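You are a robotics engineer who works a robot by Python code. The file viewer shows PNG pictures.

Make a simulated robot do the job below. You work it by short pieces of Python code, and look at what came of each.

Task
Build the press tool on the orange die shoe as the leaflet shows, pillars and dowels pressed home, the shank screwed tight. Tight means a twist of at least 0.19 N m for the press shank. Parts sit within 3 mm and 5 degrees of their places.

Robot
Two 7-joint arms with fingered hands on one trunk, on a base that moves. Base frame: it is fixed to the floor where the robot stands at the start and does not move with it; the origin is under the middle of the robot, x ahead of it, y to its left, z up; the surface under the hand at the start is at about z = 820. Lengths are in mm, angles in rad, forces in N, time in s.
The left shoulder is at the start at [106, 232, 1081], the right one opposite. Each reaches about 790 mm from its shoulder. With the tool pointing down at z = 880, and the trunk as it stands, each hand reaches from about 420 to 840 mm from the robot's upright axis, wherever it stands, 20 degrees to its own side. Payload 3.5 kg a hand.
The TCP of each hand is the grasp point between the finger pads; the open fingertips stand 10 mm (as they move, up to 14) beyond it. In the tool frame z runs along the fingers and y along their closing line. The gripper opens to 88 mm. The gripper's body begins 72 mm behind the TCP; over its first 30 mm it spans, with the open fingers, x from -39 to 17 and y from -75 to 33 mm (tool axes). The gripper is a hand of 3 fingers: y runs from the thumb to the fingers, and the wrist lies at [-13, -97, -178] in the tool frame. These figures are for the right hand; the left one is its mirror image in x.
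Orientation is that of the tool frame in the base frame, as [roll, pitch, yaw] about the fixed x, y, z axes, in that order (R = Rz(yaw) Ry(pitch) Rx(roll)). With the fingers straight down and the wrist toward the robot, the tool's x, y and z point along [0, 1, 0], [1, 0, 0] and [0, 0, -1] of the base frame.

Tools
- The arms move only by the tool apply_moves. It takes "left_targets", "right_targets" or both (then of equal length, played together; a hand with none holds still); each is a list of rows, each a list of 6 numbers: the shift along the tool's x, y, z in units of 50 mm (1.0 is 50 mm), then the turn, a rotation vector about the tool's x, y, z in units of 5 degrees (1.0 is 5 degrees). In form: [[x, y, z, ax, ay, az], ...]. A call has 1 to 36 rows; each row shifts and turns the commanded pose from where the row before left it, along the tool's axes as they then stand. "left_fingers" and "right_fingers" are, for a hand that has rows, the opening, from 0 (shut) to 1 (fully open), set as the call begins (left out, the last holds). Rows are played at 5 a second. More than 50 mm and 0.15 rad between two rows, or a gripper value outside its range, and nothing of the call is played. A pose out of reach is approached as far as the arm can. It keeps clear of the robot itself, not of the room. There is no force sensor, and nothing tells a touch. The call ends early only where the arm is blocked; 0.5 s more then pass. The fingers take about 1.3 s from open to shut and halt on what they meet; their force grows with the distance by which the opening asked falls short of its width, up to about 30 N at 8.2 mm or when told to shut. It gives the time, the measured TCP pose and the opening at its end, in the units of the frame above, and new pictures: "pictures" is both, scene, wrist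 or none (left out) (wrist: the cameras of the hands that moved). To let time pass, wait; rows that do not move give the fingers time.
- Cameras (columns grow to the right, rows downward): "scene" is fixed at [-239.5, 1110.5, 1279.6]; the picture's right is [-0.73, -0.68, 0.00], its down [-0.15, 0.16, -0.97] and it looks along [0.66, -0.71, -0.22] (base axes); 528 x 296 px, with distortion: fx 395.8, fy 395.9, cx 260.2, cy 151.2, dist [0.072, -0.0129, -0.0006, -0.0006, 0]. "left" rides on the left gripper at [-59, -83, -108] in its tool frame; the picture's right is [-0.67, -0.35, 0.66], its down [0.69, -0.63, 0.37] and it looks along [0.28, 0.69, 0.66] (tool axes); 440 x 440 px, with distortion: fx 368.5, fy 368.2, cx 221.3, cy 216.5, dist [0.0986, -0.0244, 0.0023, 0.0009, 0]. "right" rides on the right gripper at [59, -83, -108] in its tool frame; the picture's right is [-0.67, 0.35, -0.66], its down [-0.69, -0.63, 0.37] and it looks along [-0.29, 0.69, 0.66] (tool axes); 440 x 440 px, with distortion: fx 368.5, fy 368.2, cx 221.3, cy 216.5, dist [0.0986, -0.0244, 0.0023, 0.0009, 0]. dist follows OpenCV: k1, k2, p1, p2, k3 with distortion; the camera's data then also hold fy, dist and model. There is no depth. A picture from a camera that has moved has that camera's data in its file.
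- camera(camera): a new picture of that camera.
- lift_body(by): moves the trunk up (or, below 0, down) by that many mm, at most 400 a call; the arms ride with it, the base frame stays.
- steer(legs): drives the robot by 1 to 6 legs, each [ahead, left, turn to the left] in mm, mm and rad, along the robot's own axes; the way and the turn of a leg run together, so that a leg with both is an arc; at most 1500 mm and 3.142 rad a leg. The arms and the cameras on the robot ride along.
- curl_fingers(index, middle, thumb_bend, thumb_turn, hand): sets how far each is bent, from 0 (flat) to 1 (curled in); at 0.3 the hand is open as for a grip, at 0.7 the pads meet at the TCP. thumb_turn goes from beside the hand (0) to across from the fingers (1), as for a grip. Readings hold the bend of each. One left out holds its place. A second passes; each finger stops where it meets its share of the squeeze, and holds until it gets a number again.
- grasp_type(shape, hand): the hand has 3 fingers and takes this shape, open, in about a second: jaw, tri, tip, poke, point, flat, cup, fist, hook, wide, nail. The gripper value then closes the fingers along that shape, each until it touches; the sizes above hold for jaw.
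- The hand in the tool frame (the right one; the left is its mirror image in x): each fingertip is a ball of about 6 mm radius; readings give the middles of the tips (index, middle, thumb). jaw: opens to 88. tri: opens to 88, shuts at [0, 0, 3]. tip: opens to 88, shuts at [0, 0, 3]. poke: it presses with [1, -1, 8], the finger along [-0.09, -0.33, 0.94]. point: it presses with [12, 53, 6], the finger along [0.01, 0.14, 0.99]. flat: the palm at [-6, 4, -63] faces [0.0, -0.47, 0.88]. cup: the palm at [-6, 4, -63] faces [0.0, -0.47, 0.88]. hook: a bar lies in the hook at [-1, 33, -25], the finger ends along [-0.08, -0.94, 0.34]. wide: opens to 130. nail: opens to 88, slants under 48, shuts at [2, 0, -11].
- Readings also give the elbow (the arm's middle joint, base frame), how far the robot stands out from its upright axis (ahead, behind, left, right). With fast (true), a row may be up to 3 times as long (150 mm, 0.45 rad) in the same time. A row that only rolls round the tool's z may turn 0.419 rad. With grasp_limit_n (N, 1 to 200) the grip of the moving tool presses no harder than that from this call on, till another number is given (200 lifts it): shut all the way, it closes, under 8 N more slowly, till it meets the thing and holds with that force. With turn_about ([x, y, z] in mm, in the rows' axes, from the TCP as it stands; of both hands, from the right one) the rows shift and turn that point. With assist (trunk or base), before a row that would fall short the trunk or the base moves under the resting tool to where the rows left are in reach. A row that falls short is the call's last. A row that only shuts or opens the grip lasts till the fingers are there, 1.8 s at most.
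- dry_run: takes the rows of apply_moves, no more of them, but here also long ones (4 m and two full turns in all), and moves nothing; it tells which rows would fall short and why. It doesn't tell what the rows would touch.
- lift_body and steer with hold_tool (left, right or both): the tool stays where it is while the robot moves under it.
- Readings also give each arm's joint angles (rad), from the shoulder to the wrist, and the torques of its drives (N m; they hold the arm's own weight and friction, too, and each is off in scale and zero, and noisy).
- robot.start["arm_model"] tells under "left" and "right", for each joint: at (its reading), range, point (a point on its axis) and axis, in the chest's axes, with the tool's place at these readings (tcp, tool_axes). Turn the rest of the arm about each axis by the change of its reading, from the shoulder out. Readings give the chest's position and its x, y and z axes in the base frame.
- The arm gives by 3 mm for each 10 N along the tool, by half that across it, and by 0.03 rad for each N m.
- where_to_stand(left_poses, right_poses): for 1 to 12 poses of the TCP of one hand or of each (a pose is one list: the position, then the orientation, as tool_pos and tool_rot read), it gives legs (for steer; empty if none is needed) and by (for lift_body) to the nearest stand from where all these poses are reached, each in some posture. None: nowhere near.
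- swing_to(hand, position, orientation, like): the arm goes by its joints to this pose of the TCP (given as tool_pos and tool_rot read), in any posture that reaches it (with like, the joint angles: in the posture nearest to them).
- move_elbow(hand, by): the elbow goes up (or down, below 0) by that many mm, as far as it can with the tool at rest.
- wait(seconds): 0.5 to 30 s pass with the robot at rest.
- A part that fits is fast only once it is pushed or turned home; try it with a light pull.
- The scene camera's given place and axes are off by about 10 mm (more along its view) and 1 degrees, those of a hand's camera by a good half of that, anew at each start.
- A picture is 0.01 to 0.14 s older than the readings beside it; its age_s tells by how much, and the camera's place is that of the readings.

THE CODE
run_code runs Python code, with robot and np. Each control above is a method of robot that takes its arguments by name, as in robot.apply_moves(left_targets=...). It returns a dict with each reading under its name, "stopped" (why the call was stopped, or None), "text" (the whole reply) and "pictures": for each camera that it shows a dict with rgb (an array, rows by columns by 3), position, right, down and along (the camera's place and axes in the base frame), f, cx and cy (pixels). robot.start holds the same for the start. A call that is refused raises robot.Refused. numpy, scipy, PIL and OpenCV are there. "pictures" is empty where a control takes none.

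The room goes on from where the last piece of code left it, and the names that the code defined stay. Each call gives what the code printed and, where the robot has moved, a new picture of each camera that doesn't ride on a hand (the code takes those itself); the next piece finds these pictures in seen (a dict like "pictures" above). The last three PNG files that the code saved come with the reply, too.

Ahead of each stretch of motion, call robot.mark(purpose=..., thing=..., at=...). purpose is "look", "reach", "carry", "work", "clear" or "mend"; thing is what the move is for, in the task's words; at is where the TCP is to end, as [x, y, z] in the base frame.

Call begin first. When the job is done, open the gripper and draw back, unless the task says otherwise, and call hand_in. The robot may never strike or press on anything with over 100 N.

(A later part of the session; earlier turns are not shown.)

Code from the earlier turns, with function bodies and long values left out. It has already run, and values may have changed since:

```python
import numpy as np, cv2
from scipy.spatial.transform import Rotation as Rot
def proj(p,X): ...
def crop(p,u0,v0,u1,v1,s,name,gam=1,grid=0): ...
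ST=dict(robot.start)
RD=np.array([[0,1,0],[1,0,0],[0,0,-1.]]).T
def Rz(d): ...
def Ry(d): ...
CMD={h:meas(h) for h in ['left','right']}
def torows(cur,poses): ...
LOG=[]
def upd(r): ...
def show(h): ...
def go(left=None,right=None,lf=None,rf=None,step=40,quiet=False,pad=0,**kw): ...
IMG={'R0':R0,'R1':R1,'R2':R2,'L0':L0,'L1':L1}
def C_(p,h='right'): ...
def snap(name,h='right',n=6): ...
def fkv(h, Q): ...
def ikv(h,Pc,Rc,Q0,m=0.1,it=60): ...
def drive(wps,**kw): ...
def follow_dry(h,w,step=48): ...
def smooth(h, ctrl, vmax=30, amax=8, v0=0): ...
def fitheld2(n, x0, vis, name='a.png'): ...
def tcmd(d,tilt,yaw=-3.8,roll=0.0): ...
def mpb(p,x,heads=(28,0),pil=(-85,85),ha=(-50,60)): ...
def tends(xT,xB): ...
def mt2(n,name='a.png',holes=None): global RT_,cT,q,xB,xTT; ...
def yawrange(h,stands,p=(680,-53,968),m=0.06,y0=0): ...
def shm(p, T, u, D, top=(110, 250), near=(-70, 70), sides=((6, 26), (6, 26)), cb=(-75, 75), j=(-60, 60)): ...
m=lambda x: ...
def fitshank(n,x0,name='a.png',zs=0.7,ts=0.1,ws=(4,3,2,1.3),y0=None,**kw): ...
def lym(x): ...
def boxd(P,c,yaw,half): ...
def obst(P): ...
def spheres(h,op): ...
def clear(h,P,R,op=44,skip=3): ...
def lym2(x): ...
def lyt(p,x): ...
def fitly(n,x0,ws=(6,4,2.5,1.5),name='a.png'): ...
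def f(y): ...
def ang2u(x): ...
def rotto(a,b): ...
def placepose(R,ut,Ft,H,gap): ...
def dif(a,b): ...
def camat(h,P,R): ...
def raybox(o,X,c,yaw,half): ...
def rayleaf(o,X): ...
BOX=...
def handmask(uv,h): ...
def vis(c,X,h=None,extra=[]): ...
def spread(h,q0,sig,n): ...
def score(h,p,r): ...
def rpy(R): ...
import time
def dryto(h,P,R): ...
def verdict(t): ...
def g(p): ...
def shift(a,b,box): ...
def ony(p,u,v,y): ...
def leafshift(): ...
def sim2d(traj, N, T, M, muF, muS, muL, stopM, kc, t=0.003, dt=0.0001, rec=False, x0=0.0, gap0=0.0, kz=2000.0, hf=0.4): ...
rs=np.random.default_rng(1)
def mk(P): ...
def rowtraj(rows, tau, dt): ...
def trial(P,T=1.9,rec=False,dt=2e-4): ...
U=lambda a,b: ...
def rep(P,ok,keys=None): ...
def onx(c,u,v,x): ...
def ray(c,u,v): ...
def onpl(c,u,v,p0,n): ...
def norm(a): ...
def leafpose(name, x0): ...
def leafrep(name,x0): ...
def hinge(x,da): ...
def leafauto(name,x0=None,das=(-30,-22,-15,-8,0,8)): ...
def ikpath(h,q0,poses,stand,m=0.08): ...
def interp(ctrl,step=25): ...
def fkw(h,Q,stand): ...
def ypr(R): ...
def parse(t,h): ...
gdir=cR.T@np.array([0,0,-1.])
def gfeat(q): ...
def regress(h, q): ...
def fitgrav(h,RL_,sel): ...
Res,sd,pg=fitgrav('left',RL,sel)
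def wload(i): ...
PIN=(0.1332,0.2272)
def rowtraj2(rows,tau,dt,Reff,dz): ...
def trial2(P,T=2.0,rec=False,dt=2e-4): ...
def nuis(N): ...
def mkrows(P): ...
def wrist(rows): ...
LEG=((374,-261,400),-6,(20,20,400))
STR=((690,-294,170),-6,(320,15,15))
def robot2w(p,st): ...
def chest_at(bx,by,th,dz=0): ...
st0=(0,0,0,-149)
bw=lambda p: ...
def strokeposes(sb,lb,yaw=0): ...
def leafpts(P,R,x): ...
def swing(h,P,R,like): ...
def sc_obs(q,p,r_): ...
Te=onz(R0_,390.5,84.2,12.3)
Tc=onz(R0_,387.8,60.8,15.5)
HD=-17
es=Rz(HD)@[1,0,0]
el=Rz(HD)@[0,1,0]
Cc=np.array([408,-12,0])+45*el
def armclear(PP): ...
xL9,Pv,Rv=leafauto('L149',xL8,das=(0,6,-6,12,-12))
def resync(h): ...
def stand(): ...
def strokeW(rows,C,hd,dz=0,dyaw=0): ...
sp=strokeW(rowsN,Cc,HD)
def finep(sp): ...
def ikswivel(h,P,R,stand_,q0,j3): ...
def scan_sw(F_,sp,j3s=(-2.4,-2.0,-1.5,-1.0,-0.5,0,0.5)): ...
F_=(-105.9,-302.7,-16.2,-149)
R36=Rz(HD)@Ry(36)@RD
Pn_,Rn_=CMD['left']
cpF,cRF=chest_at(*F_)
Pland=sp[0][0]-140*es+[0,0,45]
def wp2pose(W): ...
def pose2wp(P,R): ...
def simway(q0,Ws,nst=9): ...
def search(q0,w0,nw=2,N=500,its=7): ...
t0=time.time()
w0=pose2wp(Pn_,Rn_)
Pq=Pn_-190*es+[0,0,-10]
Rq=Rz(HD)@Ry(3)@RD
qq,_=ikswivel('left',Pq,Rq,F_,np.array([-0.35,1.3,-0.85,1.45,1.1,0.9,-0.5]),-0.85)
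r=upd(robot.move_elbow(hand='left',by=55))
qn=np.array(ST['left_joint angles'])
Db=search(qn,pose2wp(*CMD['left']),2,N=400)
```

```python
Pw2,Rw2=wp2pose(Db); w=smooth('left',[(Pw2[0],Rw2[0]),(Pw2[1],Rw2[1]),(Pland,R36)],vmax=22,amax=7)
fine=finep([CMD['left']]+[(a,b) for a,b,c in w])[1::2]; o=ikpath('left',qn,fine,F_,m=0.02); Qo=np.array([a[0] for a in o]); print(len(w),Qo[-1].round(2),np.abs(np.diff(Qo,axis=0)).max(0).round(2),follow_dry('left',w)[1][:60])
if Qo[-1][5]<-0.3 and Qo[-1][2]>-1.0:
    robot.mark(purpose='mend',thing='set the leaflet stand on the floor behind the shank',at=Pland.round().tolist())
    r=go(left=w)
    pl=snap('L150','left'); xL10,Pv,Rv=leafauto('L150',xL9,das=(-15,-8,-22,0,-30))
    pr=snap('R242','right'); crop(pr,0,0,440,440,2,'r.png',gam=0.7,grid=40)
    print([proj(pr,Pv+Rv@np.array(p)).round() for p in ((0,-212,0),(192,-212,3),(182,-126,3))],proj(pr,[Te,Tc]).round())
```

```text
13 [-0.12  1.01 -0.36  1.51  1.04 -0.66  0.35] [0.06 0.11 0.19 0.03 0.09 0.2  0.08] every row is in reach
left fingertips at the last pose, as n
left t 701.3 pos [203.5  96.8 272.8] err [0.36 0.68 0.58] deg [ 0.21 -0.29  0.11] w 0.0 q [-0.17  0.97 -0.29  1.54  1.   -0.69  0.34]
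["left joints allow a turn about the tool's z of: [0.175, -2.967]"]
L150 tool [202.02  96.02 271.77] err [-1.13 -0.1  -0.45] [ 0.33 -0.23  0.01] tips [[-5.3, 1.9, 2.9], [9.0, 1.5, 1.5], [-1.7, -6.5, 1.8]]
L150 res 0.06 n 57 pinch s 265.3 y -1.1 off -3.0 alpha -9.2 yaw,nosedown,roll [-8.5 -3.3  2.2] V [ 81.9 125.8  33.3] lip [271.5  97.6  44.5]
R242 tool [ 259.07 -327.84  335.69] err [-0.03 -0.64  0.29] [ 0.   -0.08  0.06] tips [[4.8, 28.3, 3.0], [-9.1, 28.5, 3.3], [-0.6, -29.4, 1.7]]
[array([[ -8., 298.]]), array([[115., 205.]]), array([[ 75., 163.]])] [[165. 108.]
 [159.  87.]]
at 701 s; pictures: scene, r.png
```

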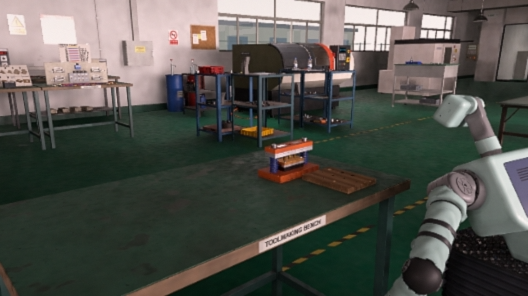

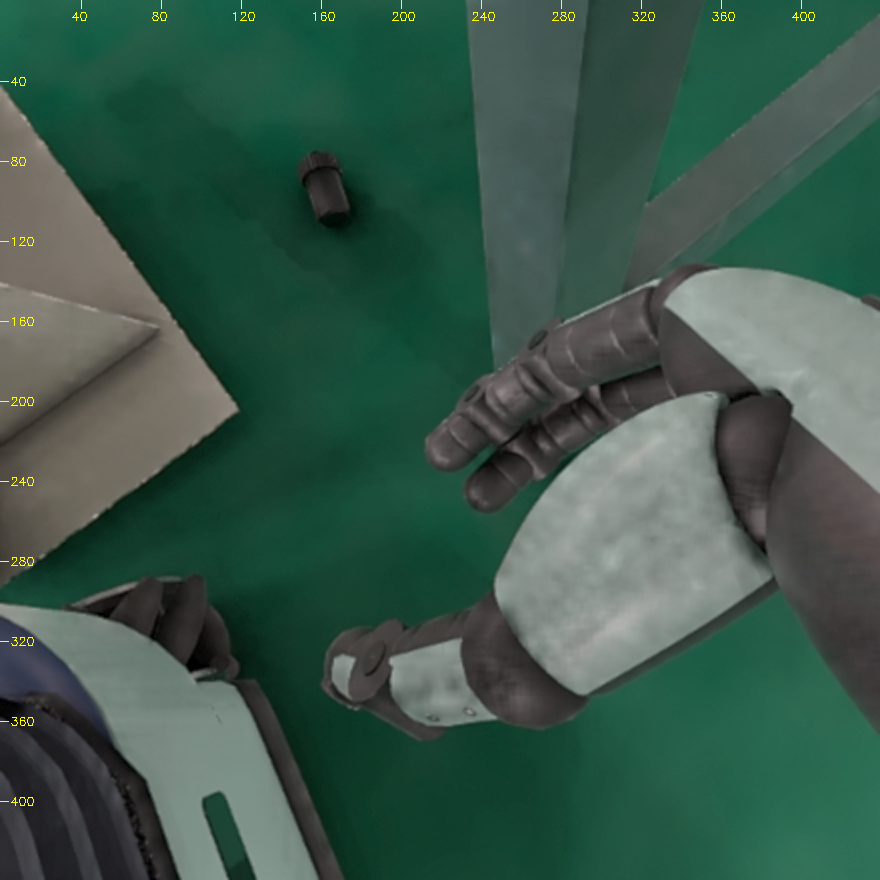

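```python
Rrel=Rot.from_rotvec(xL10[3:]).as_matrix(); print('lateral axis in tool',Rrel[:,1].round(3))
DEL=6
def handR(tau,dl=None): return Rz(HD)@Ry(tau)@Rz(-(DEL if dl is None else dl))@RD
def pinP(s,l,z,R): return Cc+s*es+l*el+[0,0,z]-R@[1.5,0,3.]
R_=handR(34); Pq=pinP(-226,0,227,R_)
robot.mark(purpose='mend',thing='set the leaflet stand on the floor behind the shank',at=Pq.round().tolist())
r=go(left=smooth('left',[(Pq+[0,0,15],R_),(Pq,R_)],vmax=14,amax=4))
def leafstate(n,x0,das=(0,8,-8,16,-16,24,32)):
    snap(n,'left'); x,Pv,Rv=leafauto(n,x0,das); c=[Pv+Rv@np.array(p) for p in ((192,-212,0),(192,0,0),(192,212,0),(0,-212,0),(0,212,0))]
    print('  lipR,lipC,lipL,VR,VL (s,l,z)',[np.round([(p-Cc)@es,(p-Cc)@el,p[2]],1).tolist() for p in c]); return x,Pv,Rv
xL11,Pv,Rv=leafstate('L151',xL10)
```

```text
lateral axis in tool [ 0.99 -0.14  0.06]
left t 703.0 pos [207.4  95.3 231.9] err [1.32 0.07 2.33] deg [0.21 0.14 0.09] w 0.0 q [-0.02  0.94 -0.43  1.31  1.21 -0.53 -0.02]
["left joints allow a turn about the tool's z of: [0.0, -2.793]"]
L151 tool [206.32  93.97 232.  ] err [ 0.25 -1.26  2.43] [ 0.29  0.06 -0.11] tips [[-5.3, 1.9, 2.9], [11.5, 1.1, 1.6], [-0.4, -6.3, 2.3]]
L151 res 0.06 n 58 pinch s 264.7 y -1.8 off -3.4 alpha -4.3 yaw,nosedown,roll [-15.1  -0.    0.1] V [ 75.3 133.3   1.3] lip [260.7  83.4   1.3]
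  lipR,lipC,lipL,VR,VL (s,l,z) [[-161.6, -208.7, 0.8], [-168.8, 3.2, 1.3], [-175.9, 215.1, 1.9], [-353.5, -215.2, 0.8], [-367.8, 208.6, 1.9]]
at 703 s; pictures: scene
```

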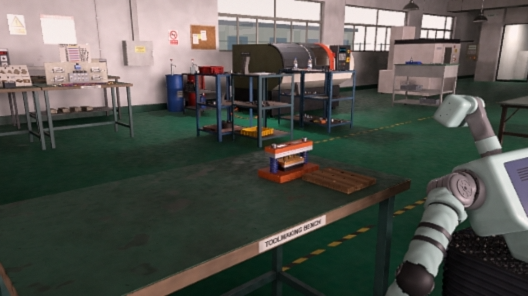

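```python
Rl=235.8; ctrl=[]
for k,ps_ in enumerate(np.linspace(-14.3,16.7,7)[1:]):
    R_=handR(34+2*(k+1)/6,6+2*(k+1)/6); a=np.radians(ps_); ctrl.append((pinP(-169+Rl*np.sin(a),0,Rl*np.cos(a)-1.5+(1.5 if k==5 else 0),R_),R_))
robot.mark(purpose='mend',thing='tip the leaflet stand onto its lip for the scoop',at=ctrl[-1][0].round().tolist())
r=go(left=smooth('left',ctrl,vmax=16,amax=5))
xL12,Pv,Rv=leafstate('L152',xL11,(28,22,34,16))
pr=snap('R243','right'); crop(pr,0,0,440,440,2,'r.png',gam=0.7,grid=40)
print([proj(pr,Pv+Rv@np.array(p)).round() for p in ((0,-212,0),(192,-212,3),(182,-126,3))],proj(pr,[Te,Tc]).round())
```

```text
left t 705.6 pos [325.8  60.5 230.1] err [0.37 1.75 1.7 ] deg [0.79 0.84 0.21] w 1.1 q [ 0.33  0.93 -0.49  1.11  1.4  -0.82 -0.01]
["left joints allow a turn about the tool's z of: [0.698, -2.094]"]
L152 tool [324.85  59.81 231.8 ] err [-0.58  1.06  3.39] [0.9  0.82 0.17] tips [[-4.9, 0.8, 2.7], [9.7, 1.3, 0.4], [-0.2, -8.4, 0.6]]
L152 res 0.03 n 51 pinch s 265.8 y -2.4 off -5.1 alpha 22.1 yaw,nosedown,roll [-15.5  29.5  -0. ] V [100.7 125.7  98.5] lip [261.7  81.2   3.8]
  lipR,lipC,lipL,VR,VL (s,l,z) [[-161.4, -210.6, 4.0], [-167.1, 1.3, 3.8], [-172.8, 213.3, 3.7], [-328.4, -215.0, 98.7], [-339.8, 208.8, 98.4]]
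R243 tool [ 258.94 -327.98  335.81] err [-0.16 -0.78  0.41] [ 0.03 -0.1   0.06] tips [[4.8, 28.3, 3.0], [-9.1, 28.5, 3.3], [-0.6, -29.4, 1.7]]
[array([[-64., 294.]]), array([[111., 235.]]), array([[ 79., 188.]])] [[166. 108.]
 [159.  87.]]
at 706 s; pictures: scene, r.png
```

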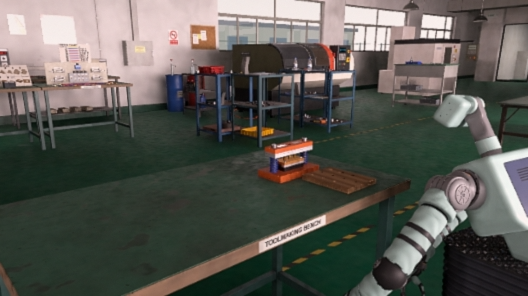

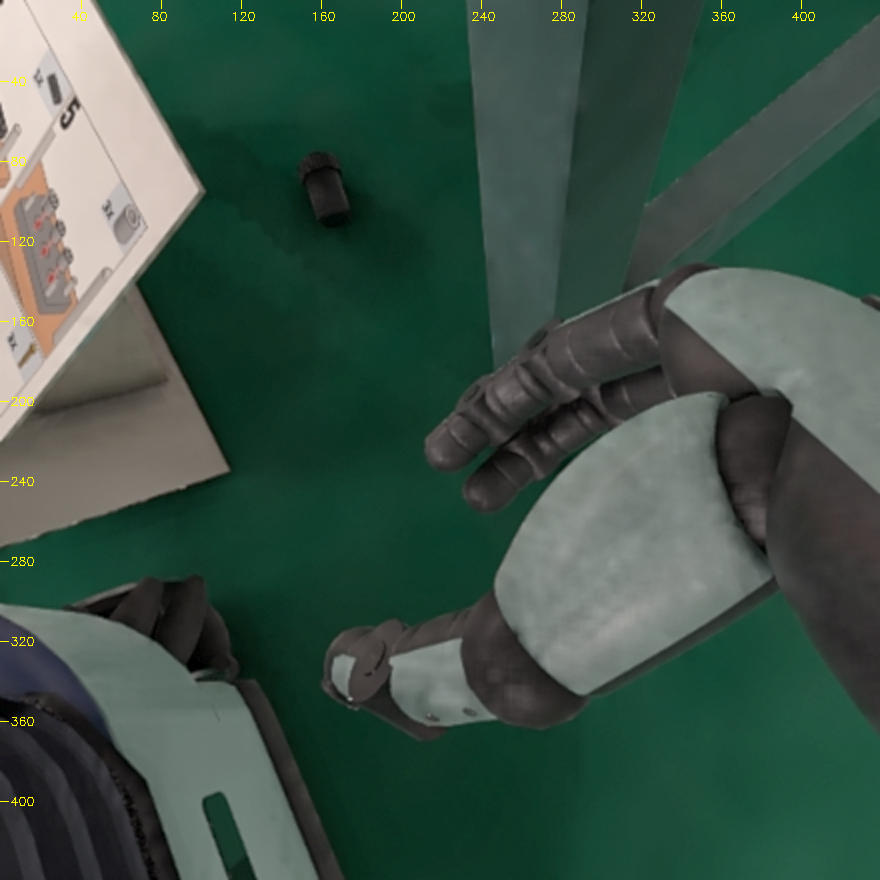

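```python
def nuis(N): 
    U=lambda a,b: rs.uniform(a,b,N)
    return dict(tau=U(0.035,0.12),M=U(0.16,0.33),muF=U(0.4,1.1),muS=U(0.4,1.0),muL=U(0.3,1.0),kc=np.exp(U(np.log(4e3),np.log(2e4))),ks=U(0.2,0.5),dmp=U(0.002,0.03),hf=U(0.02,0.12),Reff=U(0.45,1.0),dz=U(-0.003,0.003),dx=U(-0.012,0.012),gap=U(0.32,0.42),stopM=U(0.7,1.2),t=U(0.0027,0.004),fs=np.full(N,0.535),al=np.full(N,0.43),x0=np.full(N,0.167))
keys=['x1','x2','x3','x4','z1','z2','z3','z4','r1','r2','r3','r4']
lo=np.array([0.02,0.02,0,0,-0.012,-0.005,0,0,-0.15,0,0,0]); hi=np.array([0.14,0.14,0.10,0.05,0.02,0.06,0.06,0.04,0.3,0.38,0.38,0.2])
mu=np.array([0.08,0.112,0.05,0.014,0.0,0.02,0.035,0.02,0.05,0.29,0.27,0.06]); sg=np.array([0.018,0.018,0.018,0.008,0.004,0.008,0.01,0.008,0.07,0.07,0.07,0.05]); Cv=np.diag(sg**2)
t0=time.time()
for it in range(4):
    n=2500; D=np.clip(rs.multivariate_normal(mu,Cv,n),lo,hi); P=nuis(n); P.update({k:D[:,i] for i,k in enumerate(keys)}); ok,fm,_,fin=trial2(P,T=2.2)
    good=ok&(D[:,:4].sum(1)<0.275)&(fm<30)
    mu=np.clip(mu+1.5*(D[good].mean(0)-D.mean(0)),lo,hi); Cv=np.cov(D[good].T)*(1.0 if it<2 else 0.8); print(it,ok.mean().round(2),good.mean().round(2),dict(zip(keys,mu.round(3).tolist())),round(time.time()-t0))
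muS2=mu.copy()
```

```text
0 0.96 0.49 {'x1': 0.072, 'x2': 0.104, 'x3': 0.043, 'x4': 0.013, 'z1': 0.001, 'z2': 0.023, 'z3': 0.036, 'z4': 0.02, 'r1': 0.032, 'r2': 0.283, 'r3': 0.266, 'r4': 0.061} 32
1 0.94 0.81 {'x1': 0.072, 'x2': 0.103, 'x3': 0.043, 'x4': 0.013, 'z1': 0.001, 'z2': 0.023, 'z3': 0.037, 'z4': 0.02, 'r1': 0.026, 'r2': 0.28, 'r3': 0.269, 'r4': 0.062} 64
2 0.95 0.88 {'x1': 0.072, 'x2': 0.103, 'x3': 0.042, 'x4': 0.013, 'z1': 0.001, 'z2': 0.023, 'z3': 0.037, 'z4': 0.02, 'r1': 0.024, 'r2': 0.279, 'r3': 0.268, 'r4': 0.062} 97
3 0.98 0.94 {'x1': 0.072, 'x2': 0.103, 'x3': 0.042, 'x4': 0.012, 'z1': 0.001, 'z2': 0.023, 'z3': 0.037, 'z4': 0.02, 'r1': 0.023, 'r2': 0.278, 'r3': 0.268, 'r4': 0.063} 129
at 706 s; pictures: none, as the robot has not moved
```

```python
def rowtraj3(rows,tau,dt,Reff,dz,T_):
    st={'a':rows[0].copy(),'b':rows[0].copy(),'a2':rows[0][0]**2,'b2':rows[0][0]**2}; n=rows.shape[2]; ar=np.arange(n)
    def traj(tt):
        u_=tt/T_; i=np.minimum(u_.astype(int),len(rows)-1); j=np.minimum(i+1,len(rows)-1); u=rows[i,:,ar].T+(rows[j,:,ar]-rows[i,:,ar]).T*(u_%1); k=dt/tau
        st['a']=st['a']+(u-st['a'])*k; st['b']=st['b']+(st['a']-st['b'])*k; st['a2']=st['a2']+(u[0]**2-st['a2'])*k; st['b2']=st['b2']+(st['a2']-st['b2'])*k
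        return st['b'][0],st['b'][1]-(st['b2']-st['b'][0]**2)/2/Reff+dz*min(tt/0.2,1),st['b'][2]
    return traj
cands=[[0.078,0.112,0.048,0.013,0.001,0.021,0.036,0.02,0.03,0.29,0.27,0.06],[0.075,0.125,0.055,0.013,0.0,0.021,0.038,0.02,0.0,0.33,0.27,0.06],[0.09,0.125,0.045,0.01,0.001,0.026,0.036,0.02,0.03,0.36,0.24,0.04],list(muS2)]
n=600; P=nuis(n*len(cands)); D=np.repeat(np.array(cands),n,0); P.update({k:D[:,i] for i,k in enumerate(keys)}); P['T']=rs.uniform(0.2,0.32,len(D))
ok,fm,_,fin=sim2p(rowtraj3(mkrows(P),P['tau'],2e-4,P['Reff'],P['dz'],P['T']),len(D),2.6,P['M'],P['muF'],P['muS'],P['muL'],P['stopM'],P['kc'],P['fs'],P['ks'],P['dmp'],x0=P['x0']+P['dx'],dt=2e-4,hf=P['hf'],gap0=P['gap'],pinp=PIN,t=P['t'])
for c in range(len(cands)):
    k=slice(c*n,(c+1)*n); print(c,np.quantile(fm[k],[.5,.95]).round()); rep({a:P[a][k] for a in ('T','dz','tau','t')},ok[k])
```

```text
0 [15. 33.]
T [0.201 0.219 0.238 0.261 0.282 0.3   0.32 ] [1.0, 1.0, 1.0, 1.0, 0.99, 0.95]
dz [-0.003 -0.002 -0.001  0.     0.001  0.002  0.003] [1.0, 1.0, 1.0, 1.0, 0.98, 0.96]
tau [0.035 0.048 0.062 0.077 0.093 0.106 0.12 ] [0.98, 0.99, 0.99, 0.99, 1.0, 0.99]
t [0.003 0.003 0.003 0.003 0.004 0.004 0.004] [1.0, 1.0, 0.99, 1.0, 1.0, 0.95]
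1 [20. 40.]
T [0.2   0.22  0.24  0.261 0.277 0.3   0.32 ] [1.0, 1.0, 1.0, 1.0, 1.0, 1.0]
dz [-0.003 -0.002 -0.001  0.     0.001  0.002  0.003] [1.0, 1.0, 1.0, 1.0, 1.0, 1.0]
tau [0.035 0.051 0.064 0.078 0.09  0.106 0.12 ] [1.0, 1.0, 1.0, 1.0, 1.0, 1.0]
t [0.003 0.003 0.003 0.003 0.004 0.004 0.004] [1.0, 1.0, 1.0, 1.0, 1.0, 1.0]
2 [19. 39.]
T [0.201 0.221 0.239 0.259 0.283 0.301 0.32 ] [1.0, 1.0, 1.0, 1.0, 1.0, 1.0]
dz [-0.003 -0.002 -0.001  0.     0.001  0.002  0.003] [1.0, 1.0, 1.0, 1.0, 1.0, 1.0]
tau [0.035 0.051 0.065 0.08  0.092 0.107 0.12 ] [1.0, 1.0, 1.0, 1.0, 1.0, 1.0]
t [0.003 0.003 0.003 0.003 0.004 0.004 0.004] [1.0, 1.0, 1.0, 1.0, 1.0, 1.0]
3 [10. 19.]
T [0.2   0.221 0.239 0.261 0.279 0.298 0.32 ] [1.0, 1.0, 0.97, 0.99, 0.94, 0.88]
dz [-0.003 -0.002 -0.001 -0.     0.001  0.002  0.003] [0.99, 1.0, 0.98, 0.94, 0.96, 0.91]
tau [0.035 0.049 0.063 0.076 0.09  0.103 0.12 ] [0.99, 0.94, 0.98, 0.97, 0.97, 0.93]
t [0.003 0.003 0.003 0.003 0.004 0.004 0.004] [1.0, 0.99, 0.99, 0.97, 0.94, 0.89]
at 706 s; pictures: none, as the robot has not moved
```

```python
cs=np.array([0.078,0.118,0.05,0.013,0.001,0.021,0.037,0.02,0.02,0.30,0.27,0.06])
P0,R0=CMD['left']; pin0=P0+R0@[1.5,0,3.]; s_,l_,z_=(pin0-Cc)@es,(pin0-Cc)@el,pin0[2]; tau_=36; SP=[]; print(s_,l_,z_)
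for dx,dz,dr,dl in zip(list(cs[:4])+[0],list(cs[4:8])+[0.01],list(cs[8:])+[0],[0,0,18,14,3]):
    s_+=dx*1000; z_+=dz*1000; tau_-=np.degrees(dr); l_+=dl; R_=handR(tau_,8); SP.append((pinP(s_,l_,z_,R_),R_))
rowsS=torows(CMD['left'],SP); print(np.round(rowsS,2))
o=ikpath('left',np.array(ST['left_joint angles']),[CMD['left']]+finep([CMD['left']]+SP),F_,m=0.02); Q=np.array([a[0] for a in o]); print(Q[-1].round(2),'rad/s',(np.abs(np.diff(Q,axis=0)).max(0)/0.05).round(1),'clear',min(armclear(a[2]) for a in o),max(a[1] for a in o))
print(robot.dry_run(left_targets=rowsS)['text'])
```

```text
-101.24038941943795 -6.9329975469338366e-15 225.85454428452525
[[ 0.17  1.24 -0.93 -0.23  0.03  0.  ]
 [ 0.23  1.66 -1.69 -3.4   0.48 -0.  ]
 [ 0.46  0.66 -1.01 -3.06  0.43  0.  ]
 [ 0.31  0.2  -0.41 -0.68  0.1   0.  ]
 [ 0.06 -0.   -0.2   0.    0.    0.  ]]
[ 0.63  0.84 -0.18  0.84  1.71 -0.57 -0.73] rad/s [1.2 0.5 1.  1.5 1.  0.9 2. ] clear 142.0 5.099668391743859e-13
every row is in reach
left fingertips at the last pose, as now bent (base frame): [[581.0, 11.0, 318.0], [587.0, 24.0, 319.0], [575.0, 20.0, 318.0]]
at 706 s; pictures: scene
```

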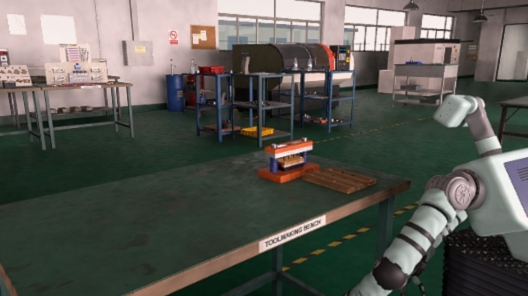

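```python
robot.mark(purpose='mend',thing='scoop the dropped press shank onto the leaflet stand',at=SP[-1][0].round().tolist())
r=upd(robot.apply_moves(left_targets=rowsS,fast=True)); LOG.append(r['text']); CMD['left']=SP[-1]; print(r['stopped']); show('left'); print(ST['left_joint torques'])
pr=snap('R244','right'); crop(pr,0,0,440,440,2,'r.png',gam=0.6,grid=40)
xL13,Pv,Rv=leafstate('L153',xL11,(8,0,16,-8,24,-16))
crop(IMG['L153'],0,0,440,440,2,'l.png',gam=0.8,grid=40)
```

```text
None
left t 707.1 pos [585.4  15.9 318.4] err [ 3.84 -1.14  0.55] deg [ 0.12  0.13 -0.2 ] w 0.0 q [ 0.6   0.86 -0.18  0.92  1.66 -0.56 -0.65]
[5.89, 11.97, 4.78, 4.1, 0.32, 0.65, 0.04]
R244 tool [ 259.38 -327.84  335.8 ] err [ 0.28 -0.64  0.4 ] [ 0.01 -0.08  0.06] tips [[4.8, 28.3, 3.0], [-9.1, 28.5, 3.3], [-0.6, -29.4, 1.7]]
L153 tool [583.31  17.6  319.21] err [1.75 0.56 1.36] [ 0.19  0.19 -0.3 ] tips [[-5.1, 0.2, 2.0], [8.5, 6.8, 4.8], [4.0, -4.5, 0.9]]
L153 res 3.44 n 58 pinch s 268.0 y -3.1 off 5.4 alpha 23.8 yaw,nosedown,roll [-19.8  -8.    8.5] V [506.6  86.9  68.2] lip [685.5  22.6  94.9]
  lipR,lipC,lipL,VR,VL (s,l,z) [[249.5, -140.4, 64.0], [255.3, 69.2, 94.9], [261.1, 278.9, 125.9], [59.6, -131.2, 37.3], [71.2, 288.0, 99.2]]
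at 707 s; pictures: scene, r.png, l.png
```

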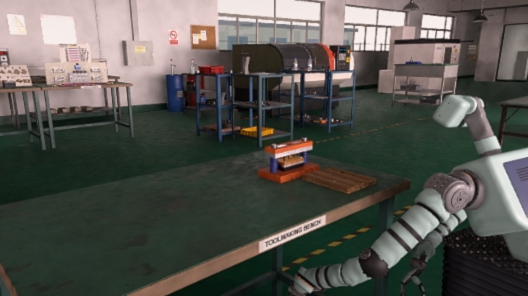

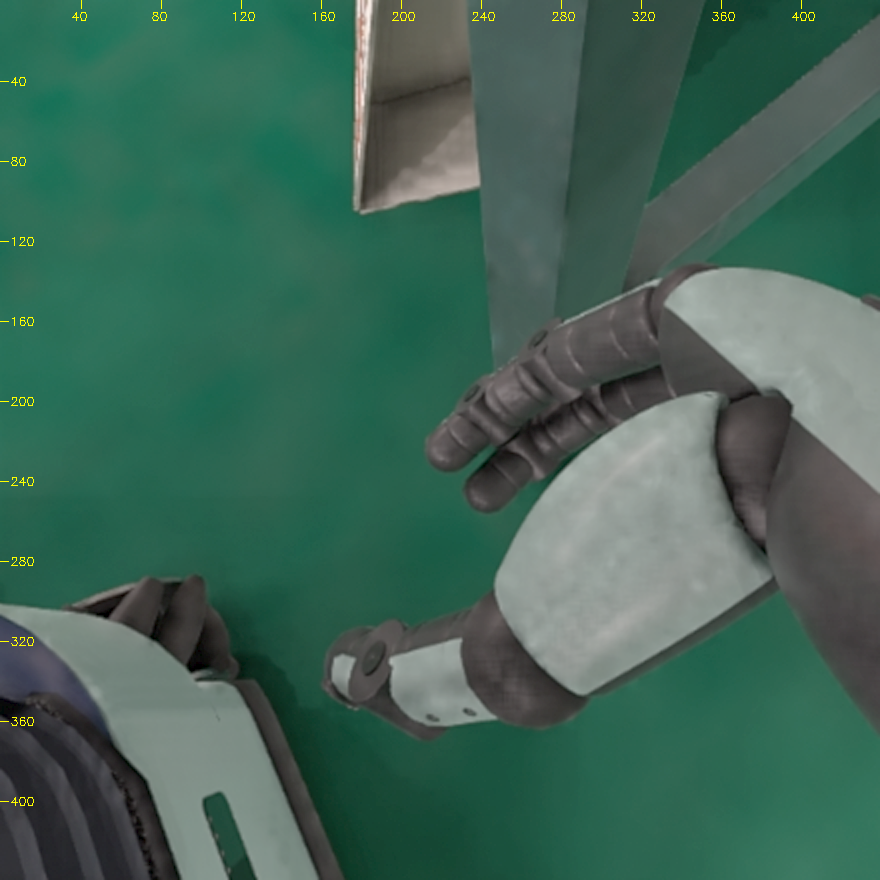

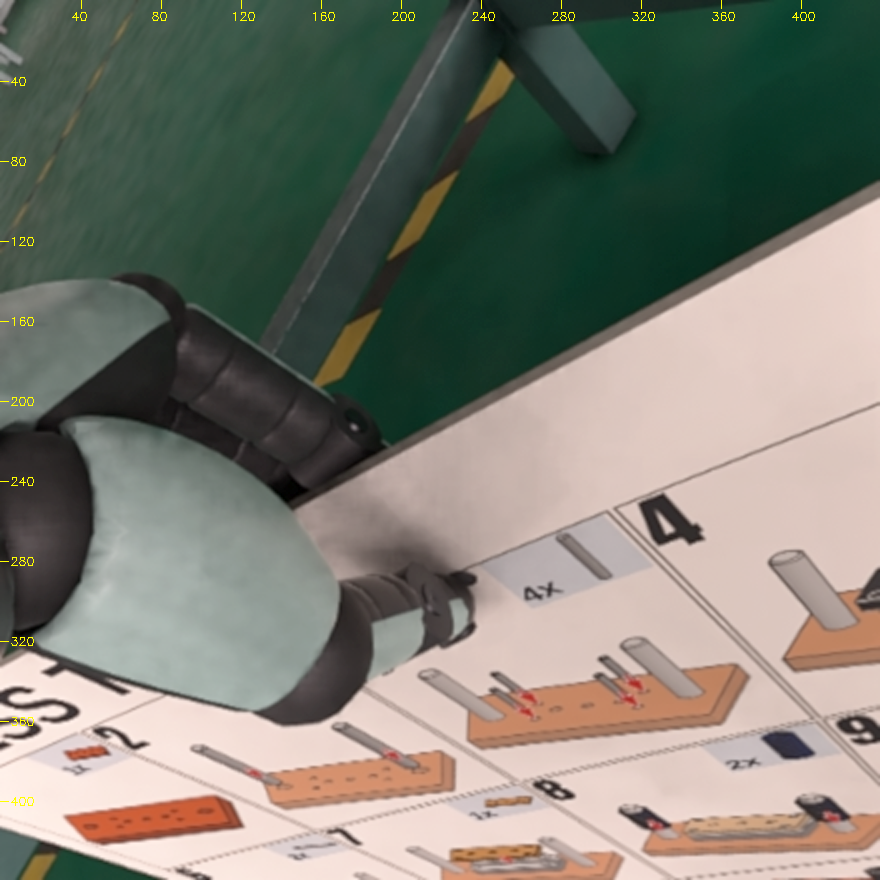

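```python
def twistx(x,ax,deg):
    Rr=Rot.from_rotvec(np.radians(deg)*np.array(ax,float)); p=np.array([1.5,0,3.]); return np.r_[p+Rr.apply(x[:3]-p),(Rr*Rot.from_rotvec(x[3:])).as_rotvec()]
def leafauto2(name,x0,das=(0,8,-8),yaws=(0,10,-10,20,-20,30,-30),rolls=(0,)):
    best=None
    for ro in rolls:
      for yw in yaws:
        for da in das:
            try: x,e,n=leafpose(name,twistx(twistx(hinge(x0,da),[0,0,1],yw),[0,1,0],ro))
            except Exception: continue
            if n>15 and (best is None or e<best[1]): best=(x,e)
            if best and best[1]<0.12: break
        if best and best[1]<0.12: break
      if best and best[1]<0.12: break
    x,Pv,Rv=leafrep(name,best[0]); c=[Pv+Rv@np.array(p) for p in ((192,-212,0),(192,0,0),(192,212,0),(0,-212,0),(0,212,0))]
    print('  lipR,lipC,lipL,VR,VL',[p.round().tolist() for p in c]); return x,Pv,Rv
pl=snap('L154','left'); xL14,Pv,Rv=leafauto2('L154',xL9,yaws=(20,28,12,-20),rolls=(0,6,-6))
pr=snap('R245','right'); crop(pr,0,0,440,440,2,'r.png',gam=0.6,grid=40); crop(pl,0,0,440,440,2,'l.png',gam=0.8,grid=40)
print(proj(pr,Pv+Rv@np.array([0,-212,0])).round())
def weigh(h='left'):
    global gdir
    o=parse(LOG[-1],h); gdir=np.array(ST['chest axes'])@np.array([0,0,-1.]); res=o['tau']-((regress(h,o['q'])@pg[:21])*(1+pg[21:28])+pg[28:35]); a=-gfeat(o['q'])[0]
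    return round(float((a/sd**2)@res/((a/sd**2)@a)),1),round(float(1/np.sqrt((a/sd**2)@a)),1)
gd_=np.array(ST['chest axes'])@np.array([0,0,-1.]); gdir=gd_
for t in LOG[-12:]:
    o=parse(t,'left'); res_=o['tau']-((regress('left',o['q'])@pg[:21])*(1+pg[21:28])+pg[28:35]); a=-gfeat(o['q'])[0]; print(o['t'],round(float((a/sd**2)@res_/((a/sd**2)@a)),1),round(float(1/np.sqrt((a/sd**2)@a)),1),res_.round(2))
```

```text
L154 tool [583.31  17.6  319.21] err [1.75 0.56 1.36] [ 0.19  0.19 -0.3 ] tips [[-5.1, 0.2, 2.0], [8.5, 6.8, 4.8], [4.0, -4.5, 0.9]]
L154 res 0.04 n 61 pinch s 268.0 y -4.2 off -2.0 alpha 13.3 yaw,nosedown,roll [-46.6 -15.8   3.3] V [550.2  80.3  57.1] lip [677.1 -54.  109.3]
  lipR,lipC,lipL,VR,VL [[525.0, -202.0, 98.0], [677.0, -54.0, 109.0], [829.0, 94.0, 121.0], [399.0, -67.0, 45.0], [702.0, 228.0, 69.0]]
R245 tool [ 259.38 -327.84  335.8 ] err [ 0.28 -0.64  0.4 ] [ 0.01 -0.08  0.06] tips [[4.8, 28.3, 3.0], [-9.1, 28.5, 3.3], [-0.6, -29.4, 1.7]]
[[176. 106.]]
667.4 1.0 0.7 [ 1.29 -1.98  0.48 -0.46 -0.04  0.14  0.04]
671.8 0.6 0.7 [-0.14 -3.62  0.91 -0.21 -0.05  0.31  0.06]
677.2 2.5 0.6 [ 0.04  0.02  0.56 -0.2   0.01  0.24  0.04]
680.0 2.2 0.5 [ 0.66 -0.02  0.9  -0.62  0.02  0.12  0.04]
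686.7 2.4 0.8 [ 1.33  0.84  0.43 -0.14 -0.08  0.11  0.03]
693.5 2.9 0.8 [ 0.95  0.48  0.53  0.02 -0.04  0.21  0.02]
696.5 2.3 0.8 [ 0.3   1.12  0.31  0.14  0.    0.18 -0.04]
698.2 2.2 0.8 [ 0.34  0.66 -0.07 -0.18 -0.    0.17  0.03]
701.3 4.0 1.4 [ 1.08  0.39  0.45  0.4   0.06 -0.13  0.04]
703.0 -5.9 1.4 [ 2.1  -1.38 -0.78 -0.03  0.1   0.13  0.06]
705.6 -10.4 1.1 [ 2.44 -3.99 -0.05  1.52  0.34  0.97 -0.  ]
707.1 5.3 0.5 [2.47 1.13 1.6  1.2  0.22 0.31 0.1 ]
at 707 s; pictures: r.png, l.png
```

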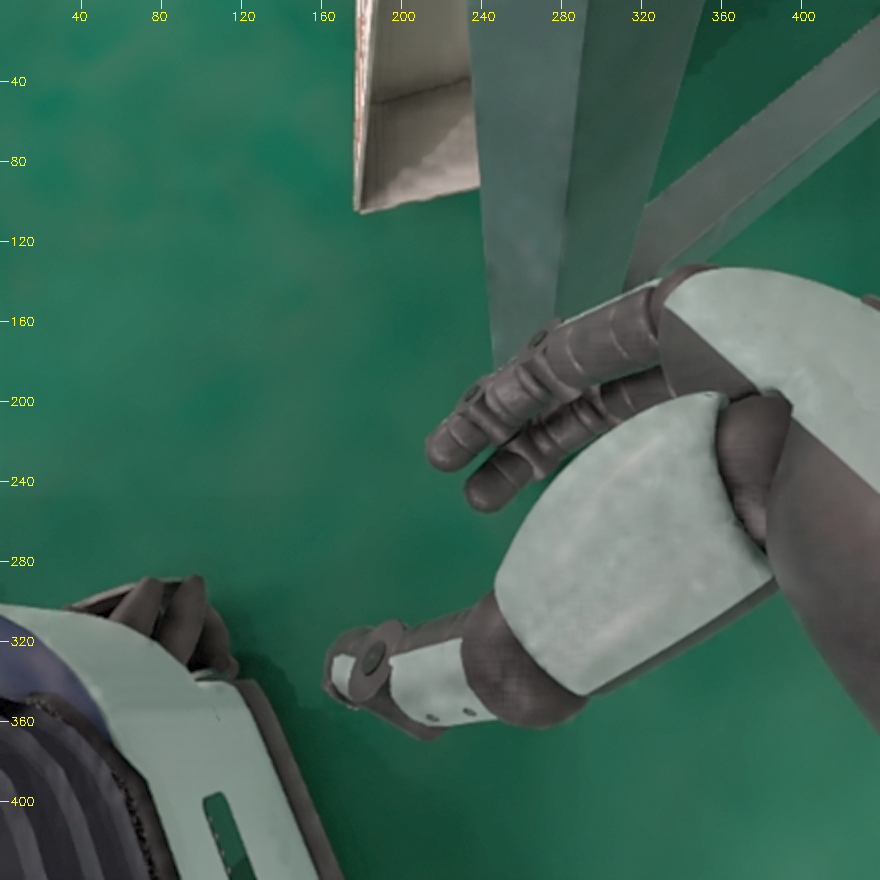

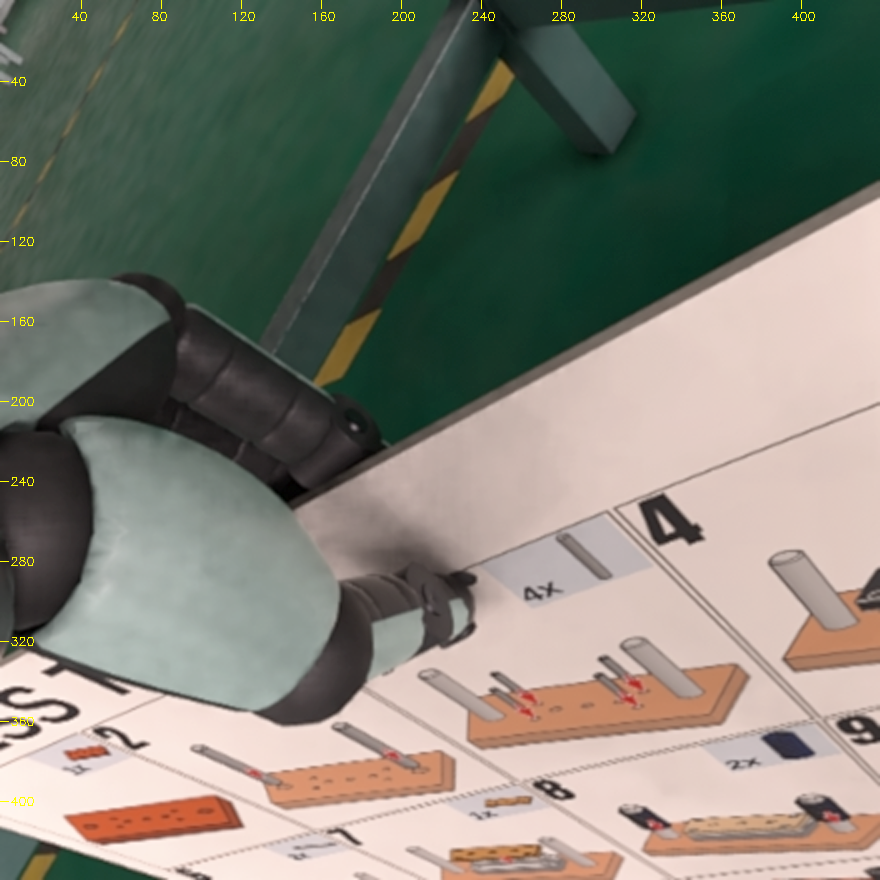

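```python
qn=np.array(ST['left_joint angles']); P0,R0=CMD['left']; Rrel=Rot.from_rotvec(xL14[3:]).as_matrix()
def handfor(yaw,phi,roll=0): return Rot.from_euler('ZYX',[yaw,phi,roll],degrees=True).as_matrix()@Rrel.T
stF=stand(); print(stF, (Rz(-stF[2])@(P0-[stF[0],stF[1],0])).round())
for rel,yw,ph in (((470,520,380),-40,-26),((450,520,400),-50,-26),((500,520,420),-30,-28)):
    Pq=robot2w(rel,stF); Rq=handfor(yw,ph); ps_=interp([(P0,R0),(Pq,Rq)],20); o=ikpath('left',qn,ps_,F_,m=0.02); Q=np.array([a[0] for a in o])
    W_=np.vstack([leafpts(p,r_,xL14) for p,r_ in ps_]); print(rel,ypr(Rq).round(),Q[-1].round(2),np.abs(np.diff(Q,axis=0)).max().round(2),'arm',min(armclear(a[2]) for a in o),'leg',boxd(W_,*LEG).min().round(),'rail',boxd(W_,*STR).min().round(),'z',W_[:,2].min().round())
    Pv_=Pq+Rq@xL14[:3]; Rv_=Rq@Rrel; cam=C_(IMG['R245'],'right'); print('   cam in leaflet frame',(Rv_.T@(cam['position']-Pv_)).round(),proj(cam,[Pv_+Rv_@np.array(p) for p in ((30,-100,15),(30,0,15),(150,-80,15))]).round().tolist())
```

```text
(-105.9, -302.7, np.float64(-16.157409822689214), -150.0) [571. 498. 318.]
(470, 520, 380) [-19.  -9.  -6.] [ 0.1   0.9   0.12  1.34  1.91 -0.51 -0.75] 0.09 arm 162.0 leg 94.0 rail 61.0 z 52.0
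   cam in leaflet frame [ 269. -481.  293.] [[144.0, 16.0], [141.0, -49.0], [227.0, -57.0]]
(450, 520, 400) [-29.  -9.  -6.] [ 0.05  0.91  0.21  1.35  2.09 -0.73 -0.92] 0.09 arm 162.0 leg 67.0 rail 64.0 z 54.0
   cam in leaflet frame [ 348. -447.  232.] [[110.0, 10.0], [122.0, -58.0], [196.0, -52.0]]
(500, 520, 420) [ -9. -11.  -7.] [ 0.07  1.05  0.04  1.5   1.37 -0.29 -0.03] 0.11 arm 162.0 leg 117.0 rail 57.0 z 57.0
   cam in leaflet frame [ 152. -497.  306.] [[179.0, -33.0], [159.0, -97.0], [267.0, -140.0]]
at 707 s; pictures: none, as the robot has not moved
```

```python
def relhand(yaw,phi,roll=0): return Rot.from_euler('ZYX',[yaw,phi,roll],degrees=True).as_matrix()@Rrel.T
cur=(Rz(-stF[2])@(P0-[stF[0],stF[1],0]),Rz(-stF[2])@R0)
for wy in ([((540,520,450),-18),((560,500,620),-15),((540,480,800),-12),((490,460,985),-10)],[((540,520,450),-10),((570,500,620),-5),((540,480,800),0),((490,460,985),0)]):
    ps_=interp([cur]+[(p,relhand(y,-28,2)) for p,y in wy],30); o=ikpath('left',qn,ps_,st0,m=0.02); Q=np.array([a[0] for a in o]); print(np.abs(np.diff(Q,axis=0)).max(0).round(2),max(a[1] for a in o))
    for (p,r_),a in list(zip(ps_,o))[1::4]+[(ps_[-1],o[-1])]: print('  ',p.round(),ypr(r_).round(),a[0].round(2),a[2][3].round(),'leaf xmax',leafpts(p,r_,xL14)[:,0].max().round())
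```

```text
[0.09 0.07 0.1  0.14 0.1  0.11 0.18] 4.556828901279181e-13
   [559. 507. 371.] [-4. -6. -2.] [ 0.44  0.98 -0.14  1.16  1.6  -0.48 -0.42] [203. 472. 678.] leaf xmax 775.0
   [543. 517. 478.] [  4. -12.  -5.] [ 0.12  1.17  0.07  1.57  1.31 -0.41  0.17] [147. 512. 742.] leaf xmax 759.0
   [557. 503. 592.] [  6. -12.  -5.] [-0.04  1.32  0.37  1.82  1.27 -0.66  0.56] [141. 530. 797.] leaf xmax 766.0
   [551. 491. 697.] [  8. -12.  -5.] [-0.23  1.4   0.76  1.96  1.46 -0.9   0.73] [132. 537. 843.] leaf xmax 755.0
   [540. 480. 800.] [  9. -12.  -5.] [-0.31  1.46  1.12  2.    1.71 -1.22  0.86] [135. 538. 872.] leaf xmax 738.0
   [511. 469. 906.] [ 11. -12.  -5.] [-0.34  1.54  1.49  1.95  2.   -1.6   1.  ] [146. 537. 899.] leaf xmax 706.0
   [490. 460. 985.] [ 11. -12.  -5.] [-0.36  1.66  1.74  1.82  2.2  -1.91  1.15] [169. 532. 930.] leaf xmax 682.0
[0.08 0.07 0.11 0.14 0.15 0.1  0.22] 3.5851933230763966e-13
   [561. 506. 362.] [-2. -5. -1.] [ 0.46  0.97 -0.18  1.15  1.51 -0.45 -0.33] [208. 470. 676.] leaf xmax 770.0
   [540. 520. 450.] [ 11. -12.  -5.] [ 0.16  0.99  0.13  1.56  1.01 -0.5   0.39] [137. 487. 697.] leaf xmax 732.0
   [560. 507. 563.] [ 15. -12.  -5.] [ 0.11  1.09  0.34  1.83  1.03 -0.87  0.75] [139. 506. 730.] leaf xmax 740.0
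   [561. 494. 671.] [ 18. -12.  -5.] [ 0.04  1.26  0.57  2.    1.22 -1.15  1.01] [147. 527. 783.] leaf xmax 730.0
   [544. 483. 774.] [ 21. -12.  -5.] [-0.06  1.39  0.9   2.08  1.5  -1.43  1.18] [150. 536. 832.] leaf xmax 704.0
   [519. 471. 879.] [ 21. -12.  -5.] [-0.1   1.51  1.25  2.05  1.84 -1.75  1.29] [162. 538. 873.] leaf xmax 680.0
   [490. 460. 985.] [ 21. -12.  -5.] [-0.11  1.69  1.55  1.88  2.16 -2.11  1.44] [188. 531. 924.] leaf xmax 652.0
   [490. 460. 985.] [ 21. -12.  -5.] [-0.11  1.69  1.55  1.88  2.16 -2.11  1.44] [188. 531. 924.] leaf xmax 652.0
at 707 s; pictures: none, as the robot has not moved
```

```python
Rs_=Rz(stF[2]); Pq=robot2w((540,520,420),stF); Rq=Rs_@relhand(-12,-28,2)
w=smooth('left',[(Pq,Rq)],vmax=16,amax=3); print(len(w),follow_dry('left',w)[1][:40])
robot.mark(purpose='mend',thing='carry the press shank up to the bench in the leaflet stand',at=Pq.round().tolist())
r=go(left=w); print('load',weigh())
pl=snap('L155','left'); xL15,Pv,Rv=leafauto2('L155',xL14,yaws=(0,-10,-20,10))
pr=snap('R246','right'); crop(pr,0,0,440,440,2,'r.png',gam=0.6,grid=40)
```

```text
12 every row is in reach
left fingertips at
left t 710.6 pos [556.8  45.2 422.1] err [-0.67 -1.29  2.1 ] deg [-0.09  0.08 -0.05] w 0.0 q [ 0.17  0.95  0.11  1.5   1.09 -0.44  0.21]
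["left joints allow a turn about the tool's z of: [0.0, -3.142]"]
load (5.7, 0.4)
L155 tool [557.31  45.28 421.81] err [-0.17 -1.21  1.81] [ 0.08  0.26 -0.23] tips [[-5.5, 2.9, 2.8], [9.5, 3.0, 1.5], [0.2, -4.9, 0.9]]
L155 res 0.05 n 59 pinch s 268.7 y -2.6 off -1.9 alpha 17.1 yaw,nosedown,roll [ -7.1 -24.8   5.9] V [535.2  75.8 152.2] lip [708.   54.2 232.9]
  lipR,lipC,lipL,VR,VL [[691.0, -156.0, 213.0], [708.0, 54.0, 233.0], [725.0, 265.0, 253.0], [518.0, -135.0, 133.0], [552.0, 286.0, 172.0]]
R246 tool [ 259.22 -327.84  335.5 ] err [ 0.12 -0.64  0.1 ] [ 0.01 -0.05  0.06] tips [[4.8, 28.3, 3.0], [-9.1, 28.5, 3.3], [-0.6, -29.4, 1.7]]
at 711 s; pictures: scene, r.png
```

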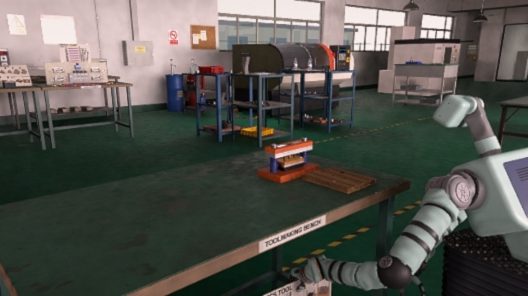

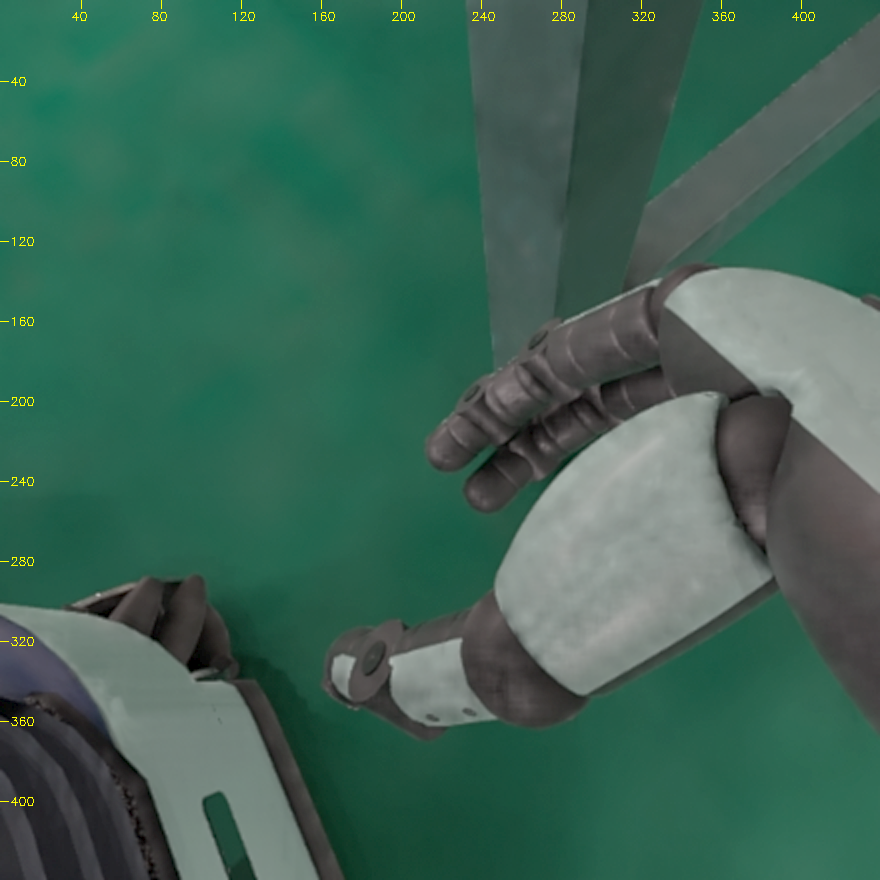

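```python
robot.mark(purpose='mend',thing='carry the press shank up to the bench in the leaflet stand',at=robot2w((540,520,420),(-345,-330,10)).round().tolist())
r=drive([(-345,-330,10)]); LOG.append(r['text']); print(r['stopped'],'load',weigh()); show('left'); show('right')
pl=snap('L156','left'); xL16,Pv,Rv=leafauto2('L156',xL15,yaws=(0,-10,10,20,-20))
pr=snap('R247','right'); crop(pr,0,0,440,440,2,'r.png',gam=0.6,grid=40); crop(pl,0,0,440,440,2,'l.png',gam=0.7,grid=40)
```

```text
legs [[-239.36, -40.45, 0.46]] now [-342.5 -333.3] 9.9 t 712.8
None load (5.4, 0.4)
left t 712.8 pos [ 95.1 272.7 421.5] err [-5.43  1.25  1.5 ] deg [ 0.05 -0.09 -0.04] w 0.0 q [ 0.17  0.95  0.11  1.5   1.09 -0.44  0.21]
right t 712.8 pos [  -9.5 -192.5  335.6] err [-5.77  2.74  0.2 ] deg [ 0.1  -0.06  0.11] w 43.7 q [ 1.31  0.42 -1.64  1.43 -2.19  0.63 -2.26]
L156 tool [ 92.5  273.58 420.94] err [-8.03  2.13  0.94] [ 0.13  0.   -0.08] tips [[-5.5, 2.9, 2.8], [9.2, 2.1, 0.5], [-1.3, -6.9, 0.4]]
L156 res 0.06 n 52 pinch s 269.1 y -1.8 off -2.8 alpha 18.3 yaw,nosedown,roll [ 30.2 -24.3   3.9] V [ 58.5 275.4 150.5] lip [209.6 363.4 229.7]
  lipR,lipC,lipL,VR,VL [[321.0, 184.0, 217.0], [210.0, 363.0, 230.0], [98.0, 543.0, 243.0], [170.0, 96.0, 137.0], [-53.0, 455.0, 164.0]]
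R247 tool [  -8.56 -191.84  335.27] err [-4.83  3.4  -0.13] [-0.02 -0.06  0.21] tips [[4.8, 28.3, 3.0], [-9.1, 28.5, 3.3], [-0.6, -29.4, 1.7]]
at 713 s; pictures: scene, r.png, l.png
```

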